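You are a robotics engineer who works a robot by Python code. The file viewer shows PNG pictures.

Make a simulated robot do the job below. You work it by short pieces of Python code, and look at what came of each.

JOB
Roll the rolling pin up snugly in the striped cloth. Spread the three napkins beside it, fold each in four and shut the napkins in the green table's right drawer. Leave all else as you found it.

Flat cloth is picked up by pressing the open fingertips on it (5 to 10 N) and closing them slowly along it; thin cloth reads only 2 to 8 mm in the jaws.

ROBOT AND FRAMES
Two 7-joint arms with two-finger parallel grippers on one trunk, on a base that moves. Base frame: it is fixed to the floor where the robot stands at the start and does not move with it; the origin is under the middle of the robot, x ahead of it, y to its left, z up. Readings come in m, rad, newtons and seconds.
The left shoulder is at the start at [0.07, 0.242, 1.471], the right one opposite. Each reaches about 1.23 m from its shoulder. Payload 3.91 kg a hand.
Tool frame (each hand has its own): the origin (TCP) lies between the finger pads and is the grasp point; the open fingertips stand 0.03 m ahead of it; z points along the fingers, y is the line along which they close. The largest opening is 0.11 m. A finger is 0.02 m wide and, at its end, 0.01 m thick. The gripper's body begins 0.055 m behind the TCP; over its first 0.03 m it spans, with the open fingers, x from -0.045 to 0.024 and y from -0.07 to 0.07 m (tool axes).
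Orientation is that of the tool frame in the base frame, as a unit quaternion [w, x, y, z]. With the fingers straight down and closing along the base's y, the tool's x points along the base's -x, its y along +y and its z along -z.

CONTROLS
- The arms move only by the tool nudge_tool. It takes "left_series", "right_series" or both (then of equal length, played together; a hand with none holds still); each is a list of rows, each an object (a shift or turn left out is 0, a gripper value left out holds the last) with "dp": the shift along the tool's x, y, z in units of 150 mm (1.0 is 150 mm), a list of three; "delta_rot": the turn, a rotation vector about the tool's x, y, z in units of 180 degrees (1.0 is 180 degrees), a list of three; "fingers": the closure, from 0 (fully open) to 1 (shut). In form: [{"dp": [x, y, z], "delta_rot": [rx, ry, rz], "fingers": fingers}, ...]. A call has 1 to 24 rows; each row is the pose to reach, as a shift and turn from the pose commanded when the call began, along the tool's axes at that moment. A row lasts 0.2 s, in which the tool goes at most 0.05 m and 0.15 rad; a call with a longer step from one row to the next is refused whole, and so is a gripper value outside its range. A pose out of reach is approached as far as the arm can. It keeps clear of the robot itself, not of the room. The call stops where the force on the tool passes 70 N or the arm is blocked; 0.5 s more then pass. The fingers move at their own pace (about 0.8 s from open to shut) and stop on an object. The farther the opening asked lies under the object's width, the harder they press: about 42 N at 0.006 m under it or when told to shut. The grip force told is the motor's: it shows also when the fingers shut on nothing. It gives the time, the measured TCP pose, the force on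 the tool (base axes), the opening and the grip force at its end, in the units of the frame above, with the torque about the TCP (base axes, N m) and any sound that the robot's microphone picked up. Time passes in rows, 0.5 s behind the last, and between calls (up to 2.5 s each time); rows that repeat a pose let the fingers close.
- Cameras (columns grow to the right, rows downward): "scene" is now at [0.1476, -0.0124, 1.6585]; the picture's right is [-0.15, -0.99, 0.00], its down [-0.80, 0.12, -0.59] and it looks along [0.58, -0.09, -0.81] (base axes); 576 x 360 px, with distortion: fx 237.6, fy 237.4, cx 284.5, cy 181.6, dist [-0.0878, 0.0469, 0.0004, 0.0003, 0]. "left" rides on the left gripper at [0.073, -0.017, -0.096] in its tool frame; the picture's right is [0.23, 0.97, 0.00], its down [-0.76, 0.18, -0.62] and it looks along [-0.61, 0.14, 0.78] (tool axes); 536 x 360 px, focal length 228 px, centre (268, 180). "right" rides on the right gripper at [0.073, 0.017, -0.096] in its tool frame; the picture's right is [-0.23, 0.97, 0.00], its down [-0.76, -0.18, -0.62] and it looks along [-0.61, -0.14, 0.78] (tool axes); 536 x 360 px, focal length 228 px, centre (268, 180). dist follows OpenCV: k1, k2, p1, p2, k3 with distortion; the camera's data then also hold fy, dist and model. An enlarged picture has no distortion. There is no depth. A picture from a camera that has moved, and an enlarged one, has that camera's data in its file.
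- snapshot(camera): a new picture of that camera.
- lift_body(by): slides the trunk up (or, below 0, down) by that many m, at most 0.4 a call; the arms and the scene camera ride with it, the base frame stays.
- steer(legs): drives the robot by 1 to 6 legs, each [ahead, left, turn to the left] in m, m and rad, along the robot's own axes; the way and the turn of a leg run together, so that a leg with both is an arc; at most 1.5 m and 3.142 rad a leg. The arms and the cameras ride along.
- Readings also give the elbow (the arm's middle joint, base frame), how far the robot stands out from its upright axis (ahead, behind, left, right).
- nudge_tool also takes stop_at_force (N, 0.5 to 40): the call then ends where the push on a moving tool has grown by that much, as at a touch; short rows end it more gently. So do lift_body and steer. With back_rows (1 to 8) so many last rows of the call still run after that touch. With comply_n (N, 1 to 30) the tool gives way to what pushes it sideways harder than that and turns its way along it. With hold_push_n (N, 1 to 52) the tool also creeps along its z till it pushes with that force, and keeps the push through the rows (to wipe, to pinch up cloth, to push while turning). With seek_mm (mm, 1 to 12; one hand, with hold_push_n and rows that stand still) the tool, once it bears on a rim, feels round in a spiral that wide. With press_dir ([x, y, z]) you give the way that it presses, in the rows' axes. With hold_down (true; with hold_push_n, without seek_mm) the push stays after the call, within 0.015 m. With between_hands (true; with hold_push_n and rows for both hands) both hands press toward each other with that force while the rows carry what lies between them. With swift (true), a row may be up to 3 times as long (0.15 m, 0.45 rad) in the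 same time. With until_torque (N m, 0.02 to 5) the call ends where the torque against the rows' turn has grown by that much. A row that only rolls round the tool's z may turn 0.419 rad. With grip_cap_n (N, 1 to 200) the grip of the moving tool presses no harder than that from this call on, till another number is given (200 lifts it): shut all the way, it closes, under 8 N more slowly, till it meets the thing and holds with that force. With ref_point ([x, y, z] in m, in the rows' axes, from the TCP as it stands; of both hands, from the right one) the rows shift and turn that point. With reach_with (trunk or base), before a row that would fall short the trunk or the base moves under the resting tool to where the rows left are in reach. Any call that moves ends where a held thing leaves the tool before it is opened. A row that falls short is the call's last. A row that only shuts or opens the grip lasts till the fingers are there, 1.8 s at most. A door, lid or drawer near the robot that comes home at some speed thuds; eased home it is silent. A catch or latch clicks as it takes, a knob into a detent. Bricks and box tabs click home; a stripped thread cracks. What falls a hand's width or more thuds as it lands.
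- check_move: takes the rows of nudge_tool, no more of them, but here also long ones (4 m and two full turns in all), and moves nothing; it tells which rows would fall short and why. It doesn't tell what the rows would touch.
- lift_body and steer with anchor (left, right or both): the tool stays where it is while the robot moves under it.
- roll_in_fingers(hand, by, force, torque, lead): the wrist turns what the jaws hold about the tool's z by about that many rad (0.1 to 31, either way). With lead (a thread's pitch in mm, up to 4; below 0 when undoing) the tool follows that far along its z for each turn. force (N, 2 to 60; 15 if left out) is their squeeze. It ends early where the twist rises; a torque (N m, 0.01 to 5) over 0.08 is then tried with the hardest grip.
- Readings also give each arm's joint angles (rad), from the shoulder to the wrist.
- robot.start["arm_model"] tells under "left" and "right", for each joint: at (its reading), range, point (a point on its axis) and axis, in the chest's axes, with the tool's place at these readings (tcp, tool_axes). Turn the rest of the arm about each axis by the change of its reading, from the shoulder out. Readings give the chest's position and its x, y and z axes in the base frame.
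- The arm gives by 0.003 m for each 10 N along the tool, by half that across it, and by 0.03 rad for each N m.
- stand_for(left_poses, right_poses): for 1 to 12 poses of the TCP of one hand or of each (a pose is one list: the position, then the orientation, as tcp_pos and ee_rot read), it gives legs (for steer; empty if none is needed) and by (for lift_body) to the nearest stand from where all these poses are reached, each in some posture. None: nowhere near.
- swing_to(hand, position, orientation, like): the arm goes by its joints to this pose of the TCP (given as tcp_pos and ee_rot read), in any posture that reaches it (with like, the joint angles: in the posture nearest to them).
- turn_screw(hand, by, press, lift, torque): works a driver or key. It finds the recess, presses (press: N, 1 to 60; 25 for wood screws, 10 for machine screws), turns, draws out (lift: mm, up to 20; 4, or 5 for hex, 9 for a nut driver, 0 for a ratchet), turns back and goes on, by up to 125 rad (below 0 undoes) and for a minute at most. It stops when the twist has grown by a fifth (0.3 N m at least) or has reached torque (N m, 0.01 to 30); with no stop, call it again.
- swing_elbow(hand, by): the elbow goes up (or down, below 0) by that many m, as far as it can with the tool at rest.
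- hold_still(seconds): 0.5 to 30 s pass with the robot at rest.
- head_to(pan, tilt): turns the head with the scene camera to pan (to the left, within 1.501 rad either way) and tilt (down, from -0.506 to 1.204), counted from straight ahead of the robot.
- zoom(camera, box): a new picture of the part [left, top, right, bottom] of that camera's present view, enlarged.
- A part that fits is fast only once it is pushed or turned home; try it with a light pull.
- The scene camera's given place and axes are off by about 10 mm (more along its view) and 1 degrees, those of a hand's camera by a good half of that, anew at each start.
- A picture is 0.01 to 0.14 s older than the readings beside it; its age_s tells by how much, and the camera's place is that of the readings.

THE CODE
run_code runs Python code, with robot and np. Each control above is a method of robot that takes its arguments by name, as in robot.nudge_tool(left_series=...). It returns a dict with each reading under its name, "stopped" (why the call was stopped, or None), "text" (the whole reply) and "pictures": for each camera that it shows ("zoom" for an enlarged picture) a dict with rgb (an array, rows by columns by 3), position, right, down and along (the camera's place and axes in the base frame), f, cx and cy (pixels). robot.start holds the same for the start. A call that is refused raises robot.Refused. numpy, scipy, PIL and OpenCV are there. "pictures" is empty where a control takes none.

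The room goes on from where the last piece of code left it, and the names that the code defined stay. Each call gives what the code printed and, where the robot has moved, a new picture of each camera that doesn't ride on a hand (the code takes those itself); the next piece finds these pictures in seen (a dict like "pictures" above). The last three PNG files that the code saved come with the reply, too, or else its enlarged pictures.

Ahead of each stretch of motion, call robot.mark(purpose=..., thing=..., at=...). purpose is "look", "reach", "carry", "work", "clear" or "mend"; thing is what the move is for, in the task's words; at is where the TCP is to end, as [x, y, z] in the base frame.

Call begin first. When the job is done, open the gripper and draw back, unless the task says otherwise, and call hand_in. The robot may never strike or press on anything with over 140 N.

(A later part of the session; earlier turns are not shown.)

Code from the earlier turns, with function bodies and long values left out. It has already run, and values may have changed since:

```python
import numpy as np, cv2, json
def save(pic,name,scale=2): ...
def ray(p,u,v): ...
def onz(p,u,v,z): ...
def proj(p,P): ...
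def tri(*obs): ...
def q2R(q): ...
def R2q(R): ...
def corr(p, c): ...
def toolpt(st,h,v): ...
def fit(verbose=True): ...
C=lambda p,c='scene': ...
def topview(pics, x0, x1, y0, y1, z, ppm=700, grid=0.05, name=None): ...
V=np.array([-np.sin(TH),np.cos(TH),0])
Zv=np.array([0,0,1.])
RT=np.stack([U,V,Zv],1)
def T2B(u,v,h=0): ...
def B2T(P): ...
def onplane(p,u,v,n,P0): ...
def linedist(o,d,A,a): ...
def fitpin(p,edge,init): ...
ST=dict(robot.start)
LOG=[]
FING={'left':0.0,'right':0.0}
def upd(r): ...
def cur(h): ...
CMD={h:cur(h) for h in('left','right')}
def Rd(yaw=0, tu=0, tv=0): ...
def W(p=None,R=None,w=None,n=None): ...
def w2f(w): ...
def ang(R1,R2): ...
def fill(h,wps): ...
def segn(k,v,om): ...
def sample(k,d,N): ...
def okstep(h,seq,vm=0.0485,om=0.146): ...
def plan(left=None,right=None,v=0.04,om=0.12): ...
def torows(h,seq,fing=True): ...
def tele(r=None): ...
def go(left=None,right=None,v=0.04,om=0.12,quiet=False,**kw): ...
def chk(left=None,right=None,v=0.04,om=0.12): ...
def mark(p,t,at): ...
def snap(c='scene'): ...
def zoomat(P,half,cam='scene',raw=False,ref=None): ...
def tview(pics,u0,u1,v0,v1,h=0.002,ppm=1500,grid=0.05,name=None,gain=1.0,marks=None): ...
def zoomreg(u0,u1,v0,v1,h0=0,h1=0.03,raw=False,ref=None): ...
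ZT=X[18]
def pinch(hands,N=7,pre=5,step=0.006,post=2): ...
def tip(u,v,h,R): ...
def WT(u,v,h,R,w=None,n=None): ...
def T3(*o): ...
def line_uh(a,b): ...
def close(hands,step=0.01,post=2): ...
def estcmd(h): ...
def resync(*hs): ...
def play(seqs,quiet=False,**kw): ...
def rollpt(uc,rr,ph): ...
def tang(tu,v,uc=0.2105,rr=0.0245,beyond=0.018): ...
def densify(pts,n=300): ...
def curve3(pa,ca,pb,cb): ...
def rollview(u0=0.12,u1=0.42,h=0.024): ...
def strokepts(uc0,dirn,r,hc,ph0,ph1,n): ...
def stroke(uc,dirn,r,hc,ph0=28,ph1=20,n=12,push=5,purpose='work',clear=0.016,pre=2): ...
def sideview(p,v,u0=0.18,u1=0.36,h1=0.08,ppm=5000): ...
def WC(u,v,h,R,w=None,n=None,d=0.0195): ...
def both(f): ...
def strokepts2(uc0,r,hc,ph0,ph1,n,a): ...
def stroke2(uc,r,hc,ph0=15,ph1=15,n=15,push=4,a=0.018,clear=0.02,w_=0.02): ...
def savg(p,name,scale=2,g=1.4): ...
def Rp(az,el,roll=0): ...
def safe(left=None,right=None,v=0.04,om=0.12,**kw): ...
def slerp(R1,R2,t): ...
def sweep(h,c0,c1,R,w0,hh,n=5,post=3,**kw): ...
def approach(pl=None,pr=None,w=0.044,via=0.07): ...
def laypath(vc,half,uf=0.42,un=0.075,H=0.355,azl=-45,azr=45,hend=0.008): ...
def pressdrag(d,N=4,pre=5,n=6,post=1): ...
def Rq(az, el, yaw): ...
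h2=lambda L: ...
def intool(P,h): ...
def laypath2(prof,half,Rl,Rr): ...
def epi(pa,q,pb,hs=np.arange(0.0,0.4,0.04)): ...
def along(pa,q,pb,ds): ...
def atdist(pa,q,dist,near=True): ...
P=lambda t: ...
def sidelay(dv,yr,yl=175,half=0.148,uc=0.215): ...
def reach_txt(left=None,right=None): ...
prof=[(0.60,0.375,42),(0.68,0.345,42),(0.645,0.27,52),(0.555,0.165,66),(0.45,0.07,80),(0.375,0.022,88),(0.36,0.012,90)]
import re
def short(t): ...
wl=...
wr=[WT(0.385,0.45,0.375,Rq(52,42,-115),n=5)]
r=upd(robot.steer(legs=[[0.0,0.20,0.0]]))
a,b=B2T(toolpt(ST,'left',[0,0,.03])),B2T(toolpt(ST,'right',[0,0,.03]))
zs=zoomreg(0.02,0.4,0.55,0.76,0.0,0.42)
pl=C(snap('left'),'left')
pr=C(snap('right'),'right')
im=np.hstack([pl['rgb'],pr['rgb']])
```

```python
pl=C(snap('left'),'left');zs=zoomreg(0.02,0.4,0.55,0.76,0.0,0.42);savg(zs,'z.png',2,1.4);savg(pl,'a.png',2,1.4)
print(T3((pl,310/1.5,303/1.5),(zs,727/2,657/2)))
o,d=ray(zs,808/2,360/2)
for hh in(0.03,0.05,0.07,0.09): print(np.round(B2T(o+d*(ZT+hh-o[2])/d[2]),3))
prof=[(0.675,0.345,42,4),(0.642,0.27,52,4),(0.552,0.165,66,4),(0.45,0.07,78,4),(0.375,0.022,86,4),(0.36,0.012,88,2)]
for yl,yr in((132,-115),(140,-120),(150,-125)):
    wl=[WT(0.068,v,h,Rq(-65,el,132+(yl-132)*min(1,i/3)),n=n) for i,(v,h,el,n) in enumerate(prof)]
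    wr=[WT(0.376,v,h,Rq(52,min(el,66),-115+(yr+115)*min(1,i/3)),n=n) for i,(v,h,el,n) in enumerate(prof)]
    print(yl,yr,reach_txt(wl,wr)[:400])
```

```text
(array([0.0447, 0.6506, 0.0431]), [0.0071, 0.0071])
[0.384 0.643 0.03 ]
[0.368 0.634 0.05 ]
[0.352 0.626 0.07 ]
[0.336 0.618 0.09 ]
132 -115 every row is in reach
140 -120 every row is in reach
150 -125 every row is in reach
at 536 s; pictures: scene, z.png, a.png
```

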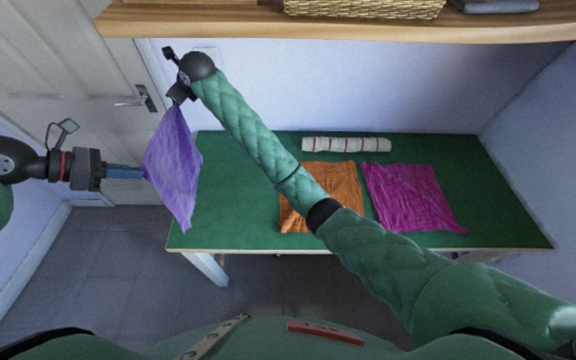

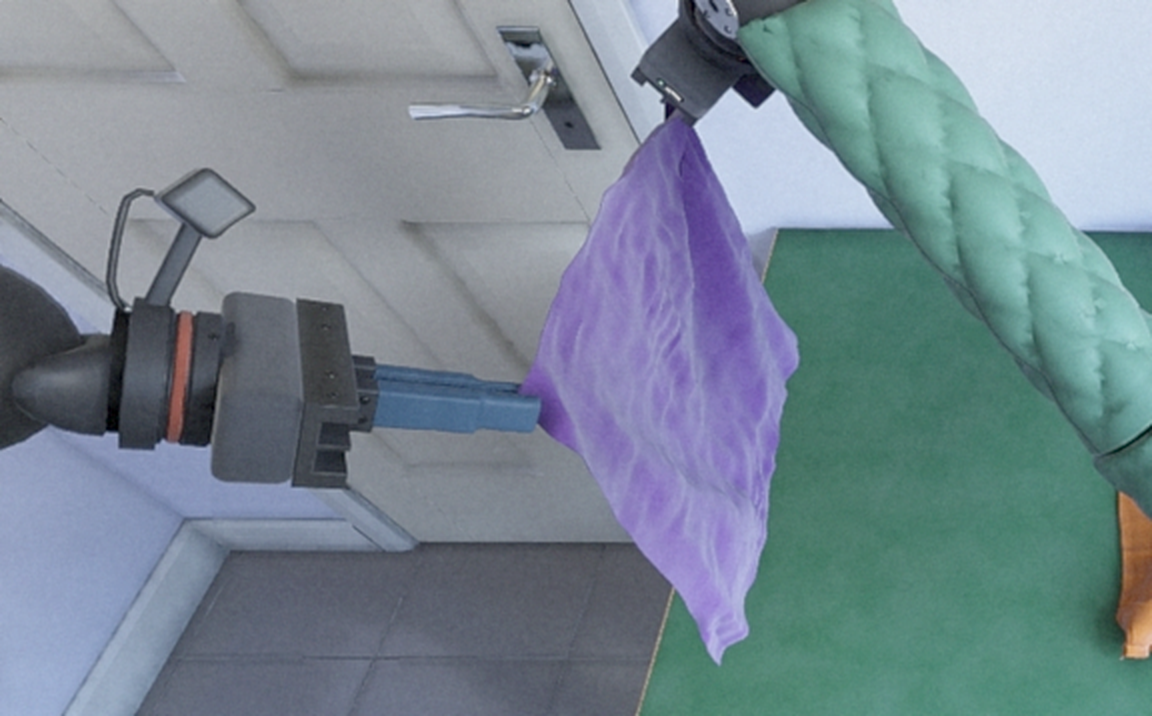

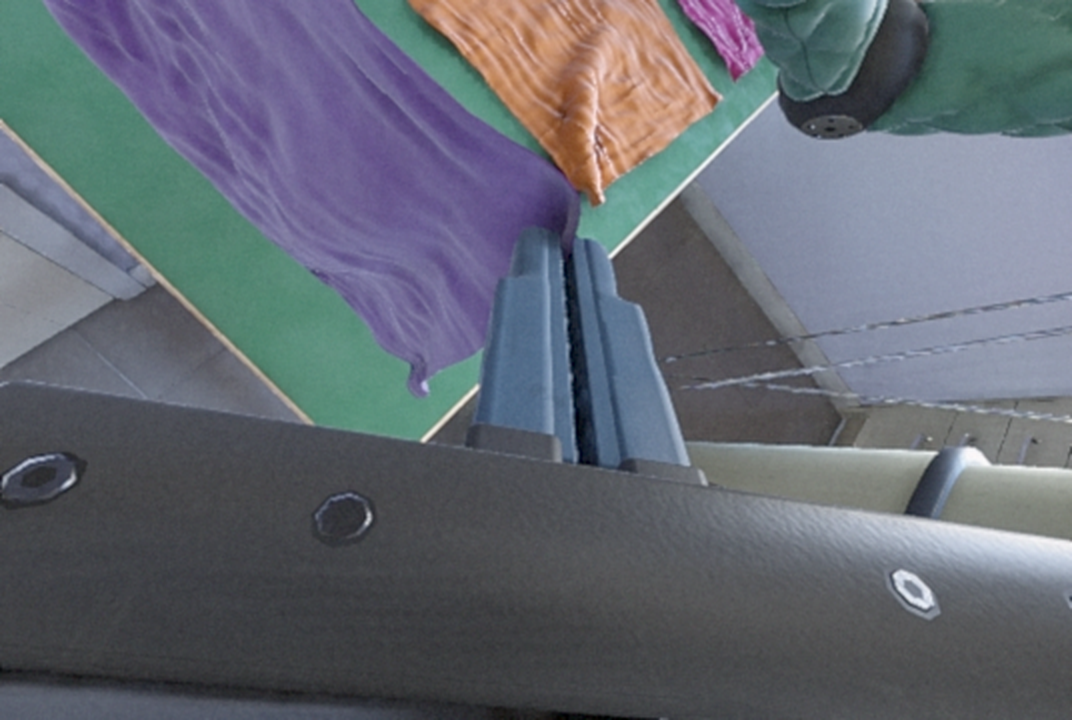

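```python
prof=[(0.68,0.35,42,4),(0.645,0.275,52,4),(0.553,0.168,66,4),(0.45,0.07,78,4),(0.377,0.024,86,4),(0.361,0.012,88,2)]
wl=[WT(0.074,v,h,Rq(-65,el,132+18*min(1,i/3)),n=n) for i,(v,h,el,n) in enumerate(prof)]
wr=[WT(0.382,v,h,Rq(52,min(el,68),-115-10*min(1,i/3)),n=n) for i,(v,h,el,n) in enumerate(prof)]
mark('carry','purple napkin',wl[-1]['p'])
r=safe(left=wl,right=wr)
z=zoomreg(0.0,0.5,0.25,0.75);tview([z],0.0,0.5,0.25,0.75,name='t.png',ppm=1600,gain=1.3)
pl=C(snap('left'),'left');pr=C(snap('right'),'right')
im=np.hstack([pl['rgb'],pr['rgb']]);savg({'rgb':im},'h.png',1.5,1.2)
```

```text
l T [0.0727 0.3617 0.0416] F [-0.2  0.8  0.8] w 0.0014 g 27.6 elb [-0.41  0.48  0.12] q [-0.18 -0.12 -0.28  2.02 -0.15 -1.85  2.83]
  r T [0.3749 0.3509 0.041 ] F [-0.3  1.7  2.4] w 0.0018 g 18.1 elb [-0.12  0.08  0.16] q [ 0.38  0.01 -0.47  1.42  0.35 -1.4   2.64]
at 542 s; pictures: scene, t.png, h.png
```

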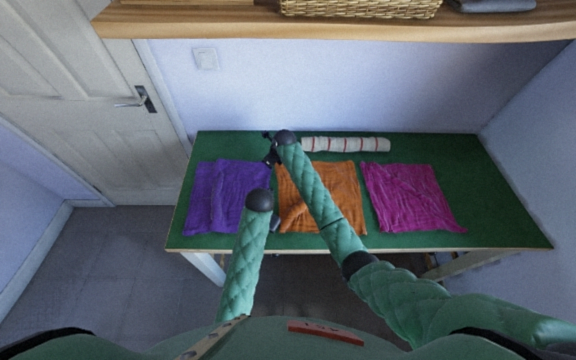

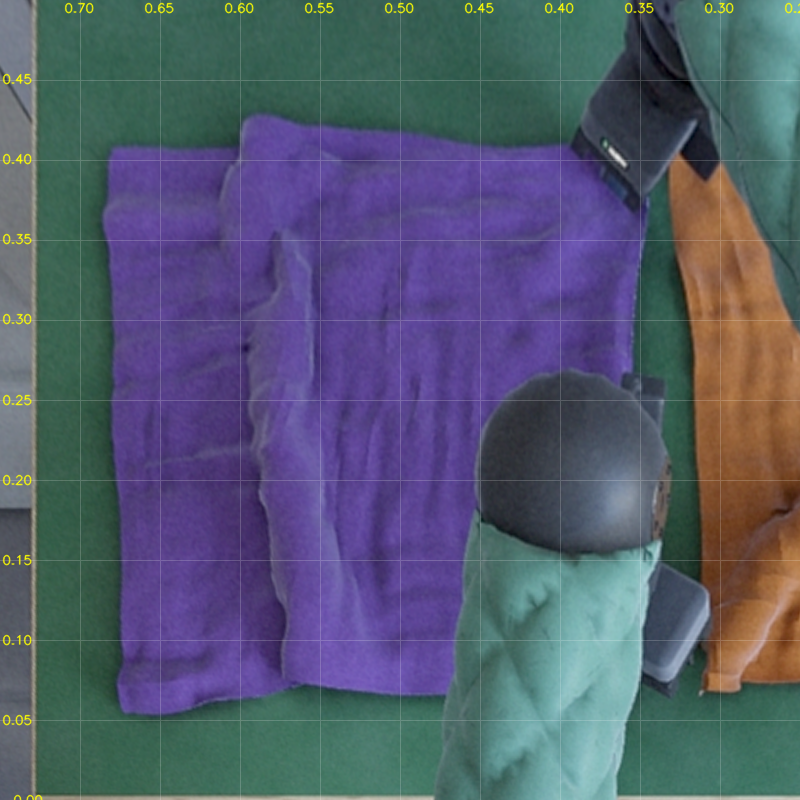

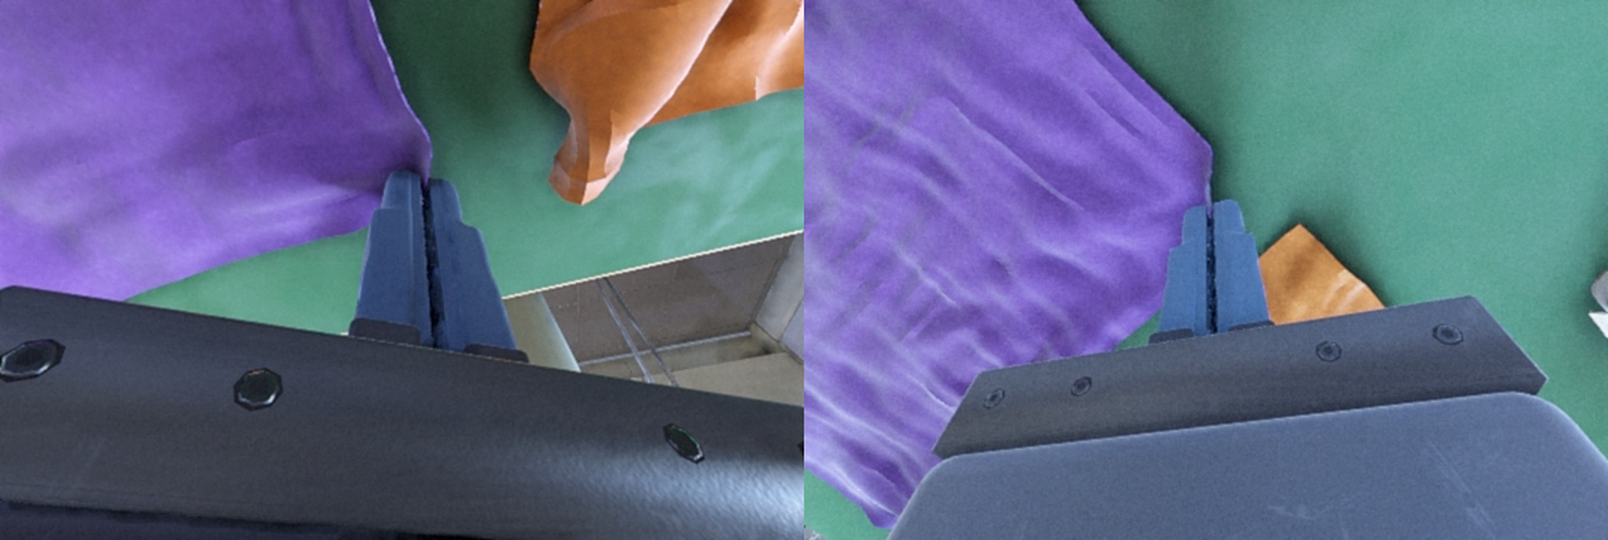

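```python
wl=[WT(0.072,0.342,0.012,Rq(-65,88,150),n=3)];wr=[WT(0.382,0.346,0.015,Rq(52,68,-125),n=3)]
mark('work','purple napkin',wl[-1]['p'])
r=safe(left=wl,right=wr)
z=zoomreg(0.0,0.5,0.25,0.75);tview([z],0.0,0.5,0.25,0.75,name='t.png',ppm=1600,gain=1.3)
pl=C(snap('left'),'left');pr=C(snap('right'),'right')
im=np.hstack([pl['rgb'],pr['rgb']]);savg({'rgb':im},'h.png',1.5,1.2)
```

```text
l T [0.071  0.3437 0.0409] F [-0.6  0.9  1. ] w 0.0014 g 27.6 elb [-0.41  0.48  0.12] q [-0.17 -0.11 -0.33  2.01 -0.14 -1.85  2.88]
  r T [0.3758 0.3381 0.0418] F [ 0.4 -0.3 -0.2] w 0.0018 g 18.2 elb [-0.12  0.07  0.16] q [ 0.38  0.03 -0.46  1.44  0.36 -1.41  2.64]
at 543 s; pictures: scene, t.png, h.png
```

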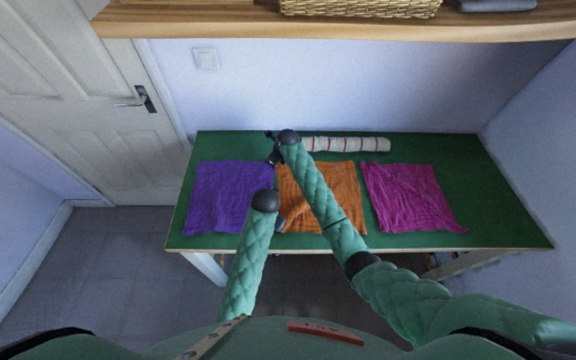

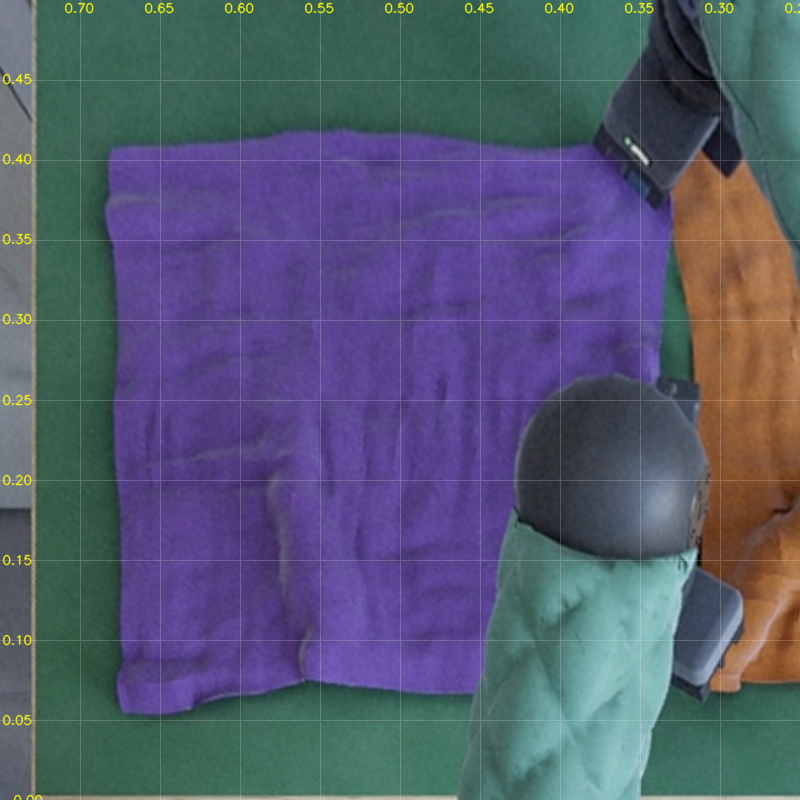

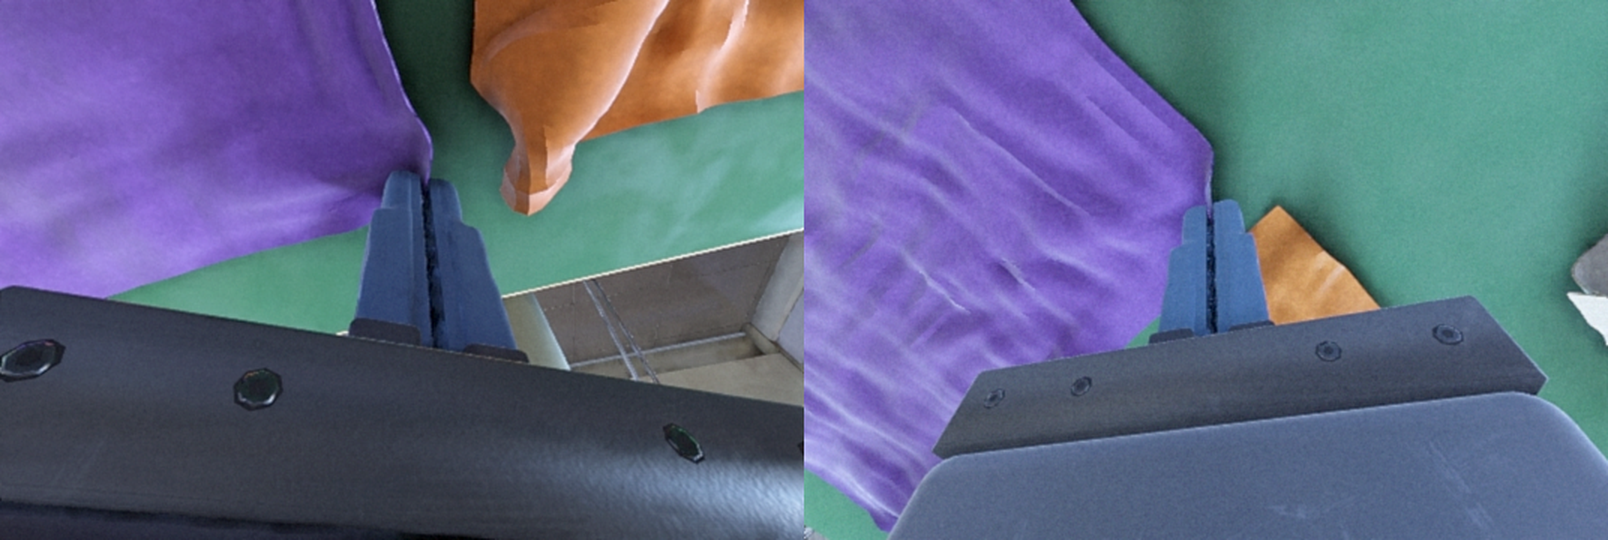

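```python
Rl=Rq(-65,88,150);Rr=Rq(52,68,-125)
wl=[WT(0.071,0.341,0.012,Rl,w=0.011,n=1.5),WT(0.069,0.339,0.016,Rl,w=0.026,n=1.5),WT(0.065,0.33,0.065,Rd(135),w=0.04,n=3),WT(0.075,0.42,0.09,Rd(70),n=8),WT(0.083,0.505,0.07,Rd(0),n=9)]
wr=[WT(0.382,0.346,0.016,Rr,w=0.011,n=1.5),WT(0.381,0.343,0.021,Rr,w=0.026,n=1.5),WT(0.375,0.33,0.07,Rq(52,70,-112),w=0.04,n=3),WT(0.385,0.42,0.09,Rq(52,80,-58),n=8),WT(0.397,0.505,0.07,Rd(0),n=9)]
chk(wl,wr)
mark('reach','purple napkin',tip(0.083,0.505,0.002,Rd(0)))
r=safe(left=wl,right=wr,om=0.145)
z=zoomreg(0.0,0.5,0.25,0.75);z2=zoomreg(0.0,0.5,-0.1,0.36);z3=zoomreg(0.0,0.5,-0.48,0.0)
tview([z3,z2,z],0.0,0.6,-0.48,0.74,name='t.png',ppm=1300,gain=1.3)
pl=C(snap('left'),'left');pr=C(snap('right'),'right')
im=np.hstack([pl['rgb'],pr['rgb']]);savg({'rgb':im},'h.png',1.5,1.2)
```

```text
27 rows; every row is in reach
  l T [0.0834 0.5052 0.1007] F [-0.4  0.7  1. ] w 0.04 g 0.1 elb [-0.2   0.92  0.28] q [ 0.33  0.8  -0.91  2.16  0.73 -1.66  1.03]
  r T [0.3977 0.5057 0.1003] F [0.3 0.2 0.1] w 0.04 g 0.1 elb [0.06 0.12 0.31] q [ 0.86 -0.04 -1.08  1.08  0.71 -1.59  0.92]
at 551 s; pictures: scene, t.png, h.png
```

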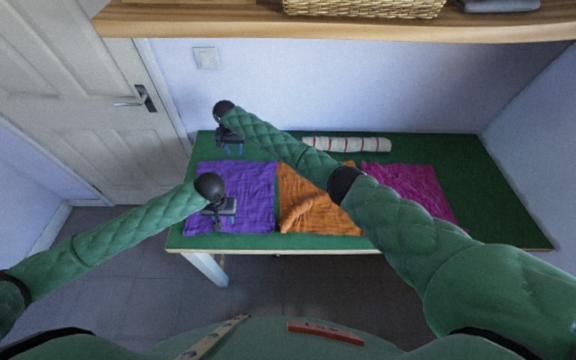

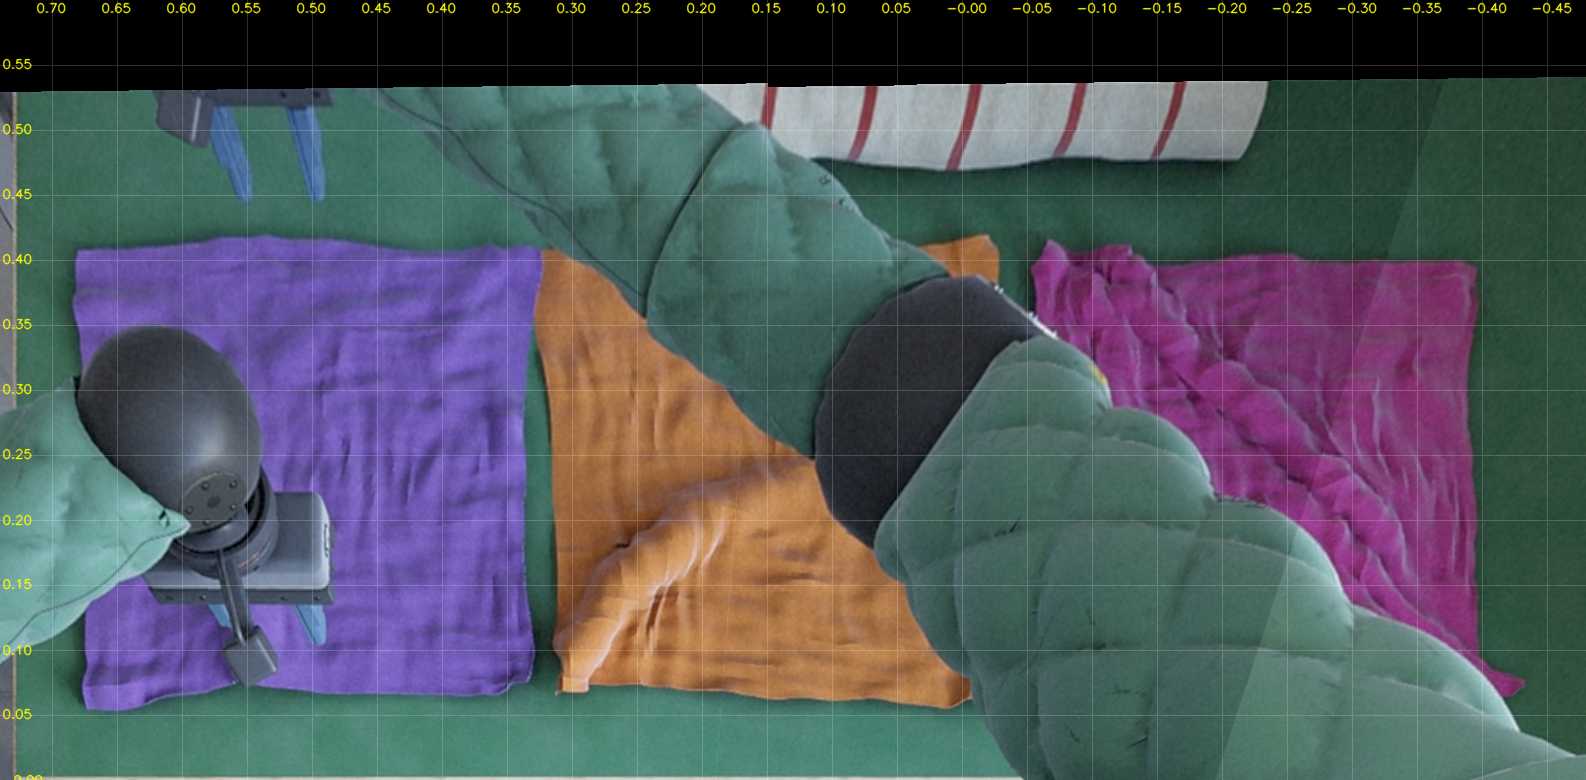

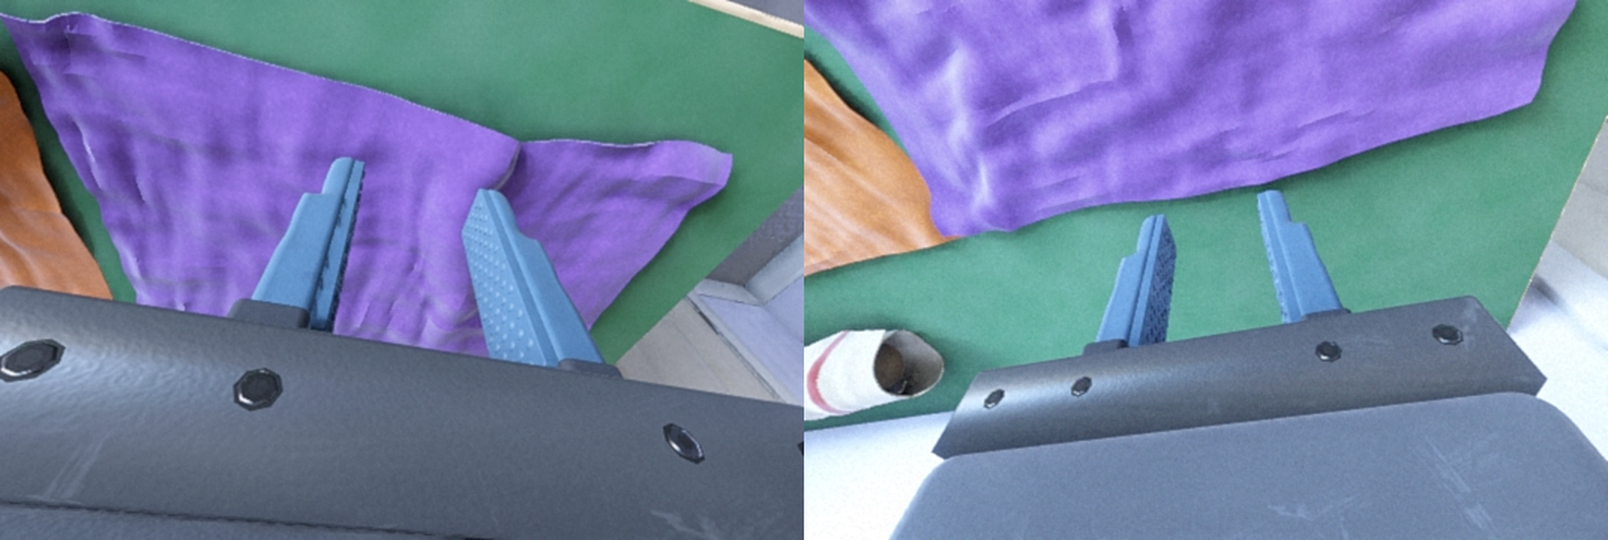

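```python
Rl=Rd(-38);Rr=Rd(-45)
wl=[WT(0.11,0.38,0.085,Rd(-18),w=0.055,n=8),WT(0.15,0.262,0.06,Rl,w=0.064,n=14),WT(0.15,0.256,0.028,Rl,n=3),WT(0.15,0.256,0.006,Rl,n=2.5)]
wr=[WT(0.36,0.20,0.12,Rd(-15),w=0.044,n=8),WT(0.372,-0.35,0.06,Rr,n=14),WT(0.374,-0.372,0.025,Rr,n=3),WT(0.374,-0.372,0.005,Rr,n=2.5)]
chk(wl,wr)
mark('mend','magenta napkin',wr[-1]['p'])
r=safe(left=wl,right=wr,v=0.046)
pl=C(snap('left'),'left');pr=C(snap('right'),'right')
im=np.hstack([pl['rgb'],pr['rgb']]);savg({'rgb':im},'h.png',1.5,1.2)
```

```text
33 rows; every row is in reach
  l T [0.1497 0.2562 0.0356] F [-0.3  0.5  1. ] w 0.063 g 0.1 elb [-0.06  0.72  0.23] q [ 0.57  0.38 -1.21  1.78  0.66 -1.64  0.54]
  r T [ 0.3742 -0.3714  0.0346] F [ 0.3 -0.1  0.1] w 0.0428 g 0.0 elb [-0.12 -0.32  0.35] q [ 0.6   0.83 -0.63  1.04  1.   -1.36  0.74]
at 560 s; pictures: scene, h.png
```

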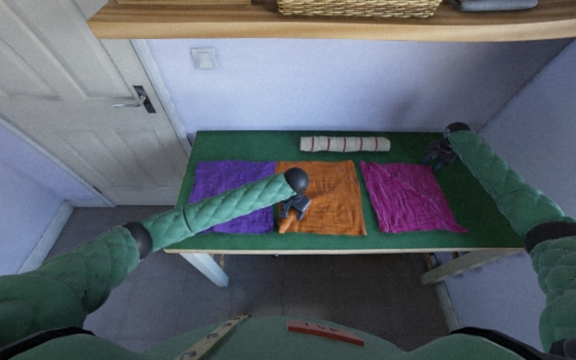

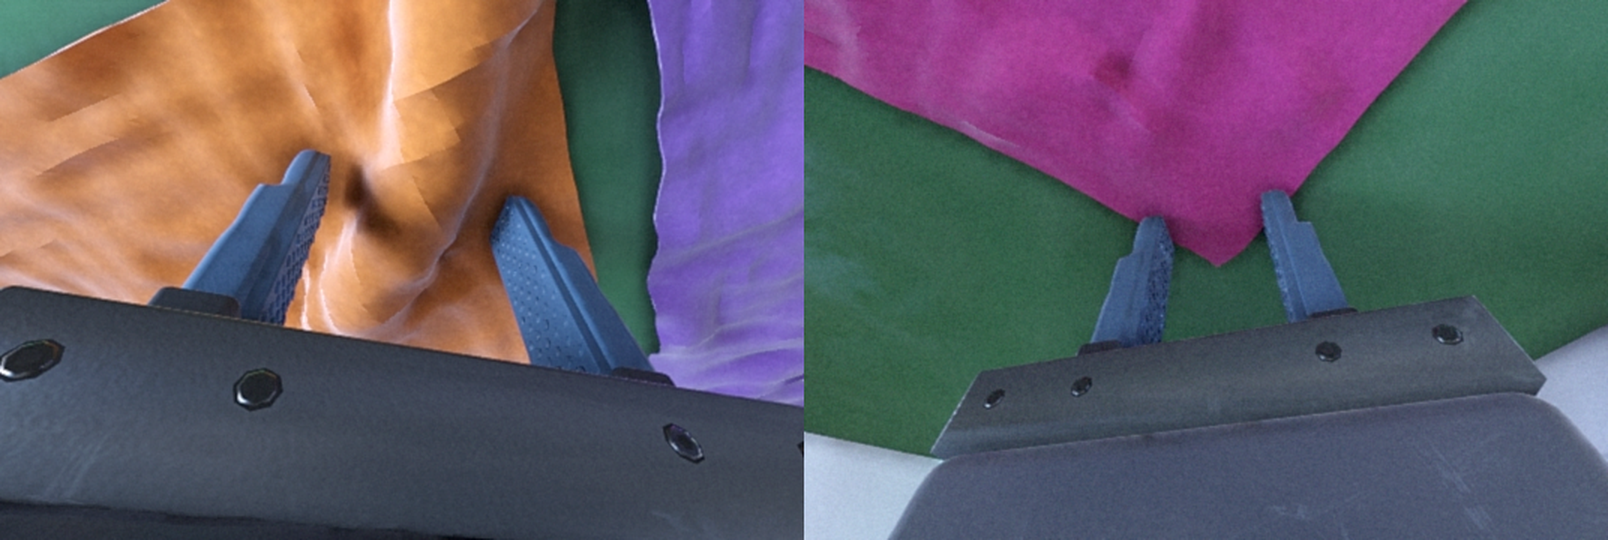

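```python
n=8;pre=5
sl=[(CMD['left'][0],CMD['left'][1],f) for f in [FING['left']]*pre+list(np.linspace(FING['left'],w2f(0.090),n+1)[1:])+[w2f(0.090)]*2]
sr=[(CMD['right'][0],CMD['right'][1],f) for f in [FING['right']]*pre+list(np.linspace(FING['right'],1,n+1)[1:])+[1.0]*2]
r=play({'left':sl,'right':sr},hold_push_n=6.5)
wl=[WT(0.15,0.256,0.03,Rl,n=2),WT(0.125,0.21,0.065,Rd(-22),w=0.06,n=3),WT(0.095,0.16,0.075,Rd(0),w=0.04,n=4)]
wr=[WT(0.376,-0.374,0.008,Rr,n=2),WT(0.384,-0.386,0.012,Rr,n=3),WT(0.391,-0.396,0.008,Rr,n=4)]
r=safe(left=wl,right=wr)
z2=zoomreg(0.0,0.5,-0.1,0.38);z3=zoomreg(0.0,0.5,-0.48,0.0)
tview([z3,z2],0.0,0.5,-0.48,0.40,name='t.png',ppm=1600,gain=1.3);
```

```text
l T [0.1501 0.2566 0.0317] F [2.  1.1 6.8] w 0.0893 g 0.0 elb [-0.06  0.72  0.23] q [ 0.57  0.37 -1.21  1.77  0.66 -1.63  0.53]
  r T [ 0.3745 -0.3716  0.0319] F [0.4 0.7 6.6] w 0.0018 g 42.4 elb [-0.12 -0.31  0.35] q [ 0.6   0.82 -0.63  1.02  1.   -1.36  0.74]
  l T [0.0952 0.1609 0.1048] F [-0.3  0.9  0.9] w 0.0396 g 0.0 elb [-0.1   0.61  0.18] q [ 0.46  0.18 -1.1   1.86  0.51 -1.88  1.22]
  r T [ 0.39   -0.3954  0.0371] F [0.1 0.2 0.1] w 0.0018 g 41.8 elb [-0.1  -0.31  0.36] q [ 0.65  0.8  -0.63  0.94  0.98 -1.35  0.68]
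at 566 s; pictures: scene, t.png
```

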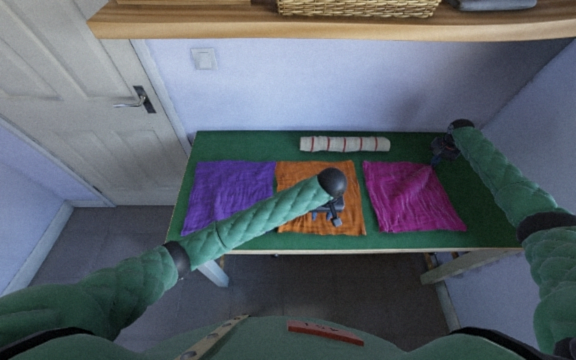

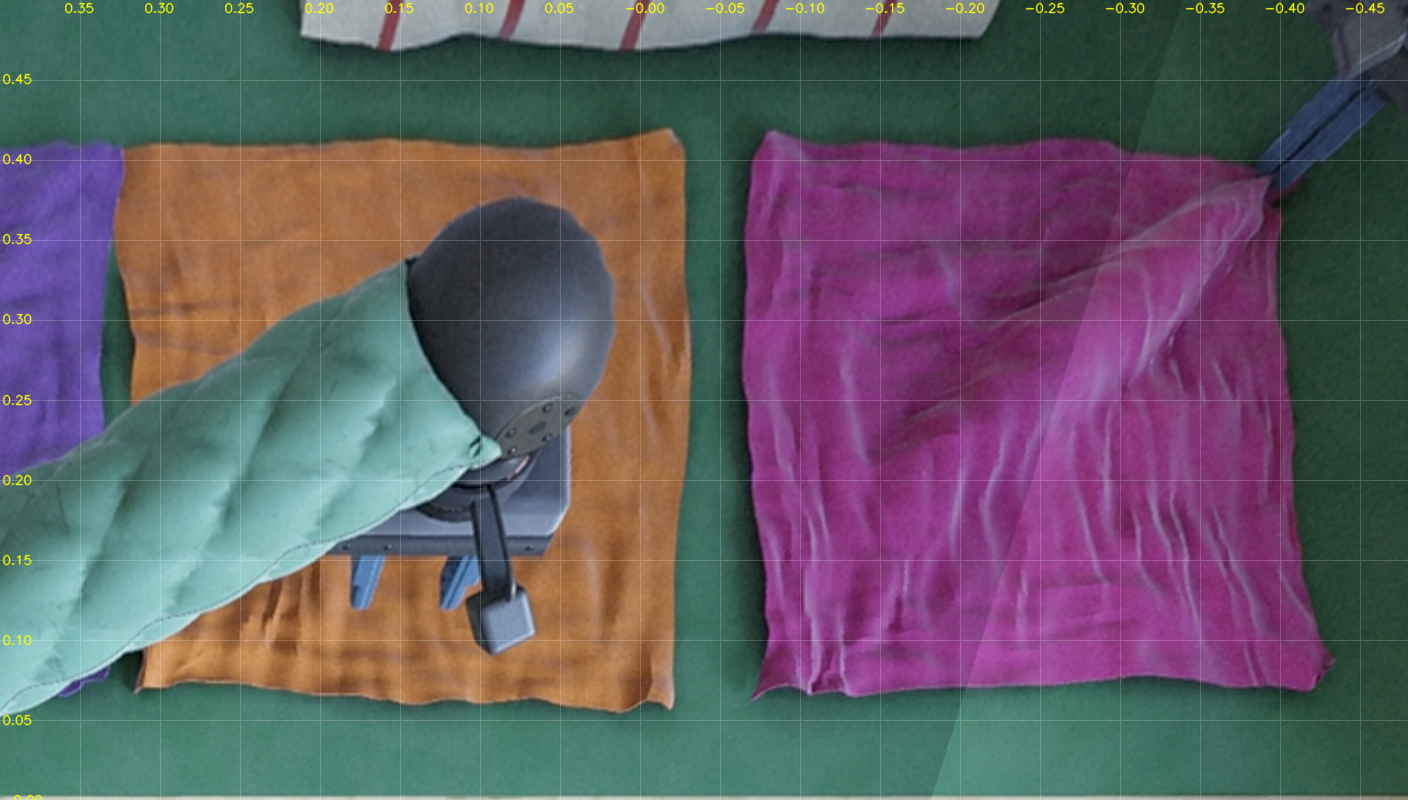

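```python
def unpinch(hands,w=0.044,N=5,pre=4,n=6):
    return play({h:[(CMD[h][0],CMD[h][1],f) for f in [FING[h]]*pre+list(np.linspace(FING[h],w2f(w),n+1)[1:])+[w2f(w)]] for h in hands},hold_push_n=N)
mark('work','magenta napkin',CMD['right'][0]-0.006*Zv)
r=unpinch(['right'])
wr=[WT(0.391,-0.396,0.04,Rr,n=2),WT(0.385,-0.15,0.10,Rd(-22),w=0.04,n=7),WT(0.396,0.152,0.06,Rd(0),n=8)]
mark('reach','orange napkin',tip(0.396,0.152,0.002,Rd(0)))
r=safe(right=wr,v=0.046)
z3=zoomreg(0.0,0.5,-0.48,0.0)
tview([z3],0.0,0.5,-0.48,0.0,name='t.png',ppm=1600,gain=1.3)
pl=C(snap('left'),'left');pr=C(snap('right'),'right')
im=np.hstack([pl['rgb'],pr['rgb']]);savg({'rgb':im},'h.png',1.5,1.2)
z2=zoomreg(0.0,0.5,-0.1,0.38);tview([z2,pl,pr],0.0,0.5,-0.1,0.40,name='t2.png',ppm=1600,gain=1.1);
```

```text
l T [0.0951 0.1609 0.1049] F [-0.2  0.7  1.1] w 0.0396 g 0.0 elb [-0.1   0.61  0.18] q [ 0.46  0.18 -1.1   1.85  0.51 -1.88  1.21]
  r T [ 0.391  -0.3955  0.0319] F [1.9 0.5 4.8] w 0.0436 g 0.1 elb [-0.09 -0.3   0.36] q [ 0.65  0.79 -0.62  0.92  0.98 -1.35  0.67]
  l T [0.0951 0.1609 0.1048] F [-0.5  0.6  1.1] w 0.0396 g 0.1 elb [-0.1   0.61  0.18] q [ 0.46  0.17 -1.1   1.85  0.51 -1.88  1.22]
  r T [0.397  0.152  0.0913] F [ 0.2 -0.1 -0.1] w 0.0407 g 0.0 elb [-0.01 -0.15  0.29] q [ 0.72  0.46 -0.92  1.44  0.8  -1.61  0.7 ]
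at 580 s; pictures: scene, t.png, h.png, t2.png
```

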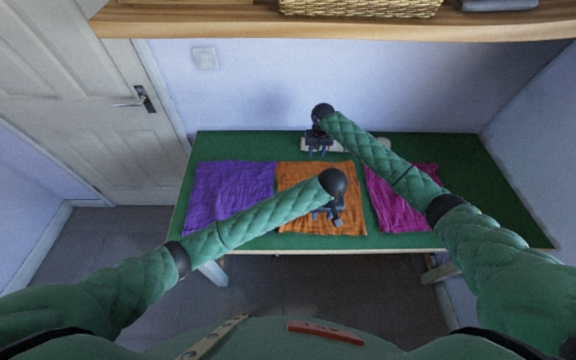

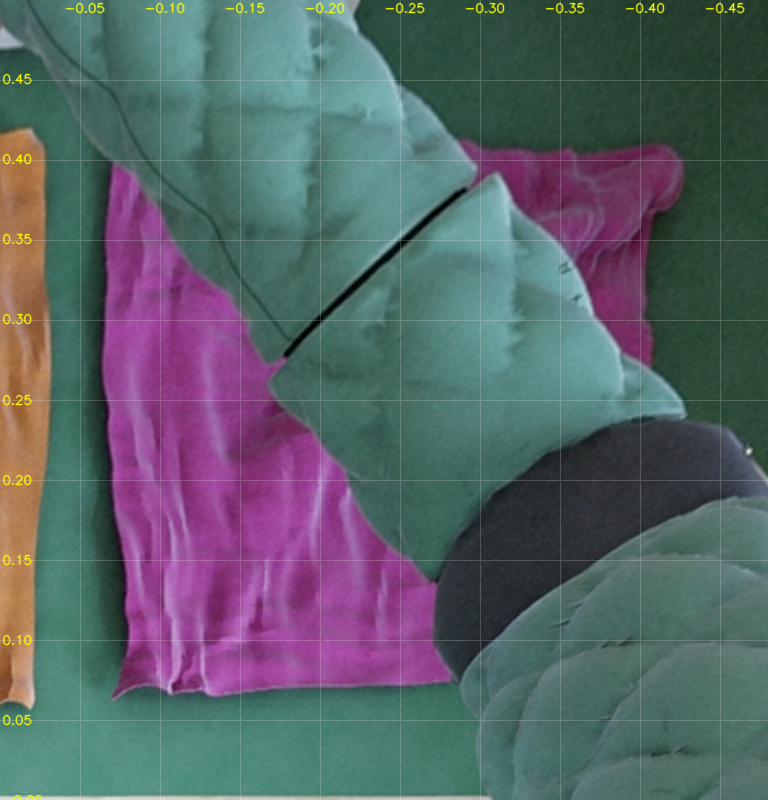

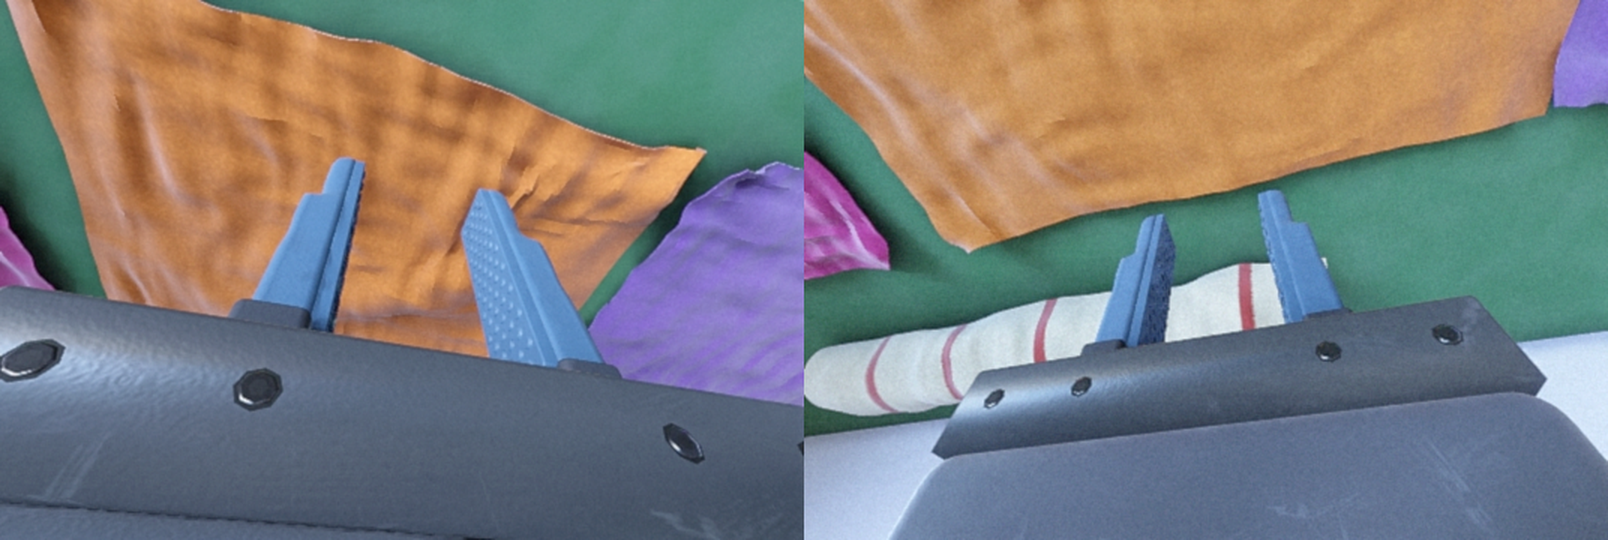

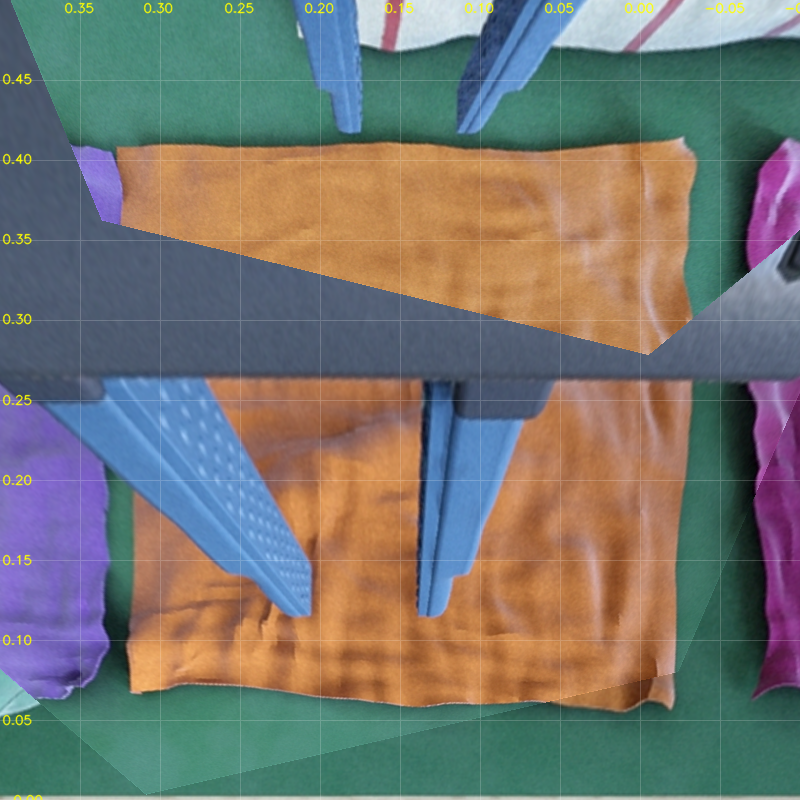

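```python
R0=Rd(0)
r=safe(left=[WT(0.074,0.149,0.028,R0,n=4),WT(0.072,0.148,0.005,R0,n=2.5)],right=[WT(0.399,0.149,0.028,R0,n=4),WT(0.399,0.149,0.005,R0,n=2.5)],quiet=True)
mark('work','orange napkin',tip(0.072,0.148,0.0,R0))
r=pinch(['left','right'],N=7,pre=4)
pl=C(snap('left'),'left');pr=C(snap('right'),'right')
im=np.hstack([pl['rgb'],pr['rgb']]);savg({'rgb':im},'h.png',1.5,1.2)
wl=[WT(0.073,0.15,0.05,Rp(0,86),n=3),WT(0.075,0.18,0.195,Rp(0,72),n=6)];wr=[WT(0.399,0.15,0.05,R0,n=3),WT(0.399,0.18,0.195,R0,n=6)]
chk(wl,wr)
```

```text
l T [0.0714 0.1489 0.032 ] F [-0.1  0.9  3.9] w 0.0076 g 22.6 elb [-0.13  0.61  0.16] q [ 0.4   0.17 -1.15  1.76  0.44 -1.77  1.21]
  r T [0.3993 0.1489 0.0318] F [ 0.5 -1.5  8.7] w 0.0 g 26.7 elb [-0.02 -0.13  0.28] q [ 0.7   0.43 -0.94  1.34  0.78 -1.51  0.66]
9 rows; every row is in reach
at 586 s; pictures: scene, h.png
```

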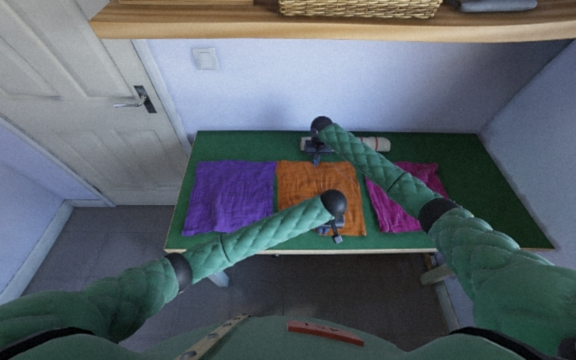

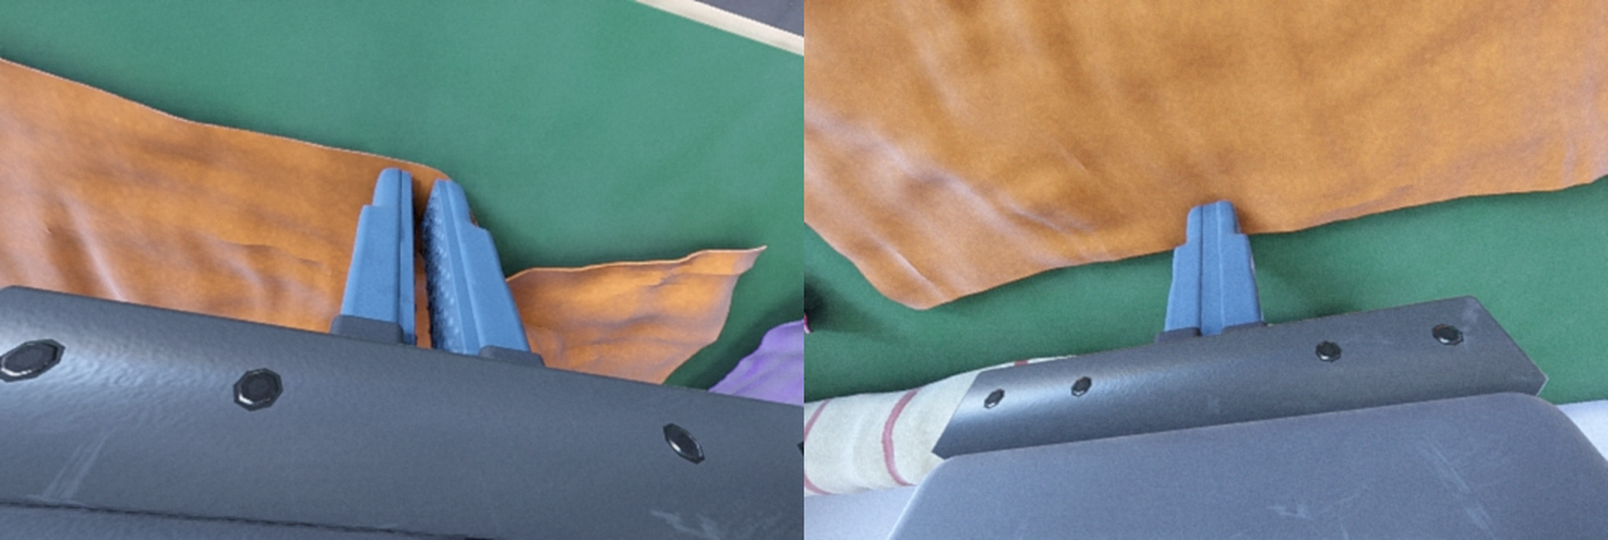

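```python
z2=zoomreg(0.0,0.5,-0.1,0.38);tview([z2],0.0,0.5,-0.1,0.40,name='t2.png',ppm=1600,gain=1.1)
z4=zoomreg(0.03,0.16,0.08,0.26);savg(z4,'z.png',2,1.1)
print(LOG[-1][-700:])
for h in('left','right'):
    R=cur(h)[1];print(h,np.round(RT.T@R[:,2],4),np.round(RT.T@R[:,1],4),np.round(RT.T@np.array(ST[h+'_wrist_torque']),3))
```

```text
997, 0.002]
right_contact_force: [0.7, -1.4, 8.7]
right_mean force: [0.32, -0.58, 6.47]
right_wrist_torque: [-0.01, 0.02, 0.01]
right_gripper_width: 0.0
right_grasp_force: 26.7
right_joint angles: [0.695, 0.433, -0.942, 1.335, 0.782, -1.511, 0.658]
right_elbow: [0.823, 0.137, 1.101]
left joints allow a turn about the tool's z of: [5.061, -1.745]
right joints allow a turn about the tool's z of: [2.618, -3.84]
trunk travel left (down, up): [-0.919, 0.021]
robot x, y, heading: [0.355, 0.513, 0.143]
stands out: [0.88, 0.27, 0.38, 0.54]
chest position: [0.366, 0.5151, 1.4734]
chest axes: [[0.9896, 0.1435, -0.0075], [-0.1435, 0.9896, 0.0015], [0.0076, -0.0005, 1.0]]
head pan, tilt: [-0.002, 0.979]
left [ 0.0005  0.006  -1.    ] [0.0019 1.     0.006 ] [-0.099 -0.056  0.02 ]
right [ 0.0023  0.0038 -1.    ] [-0.0021  1.      0.0038] [-0.007  0.021  0.01 ]
at 586 s; pictures: t2.png, z.png
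```

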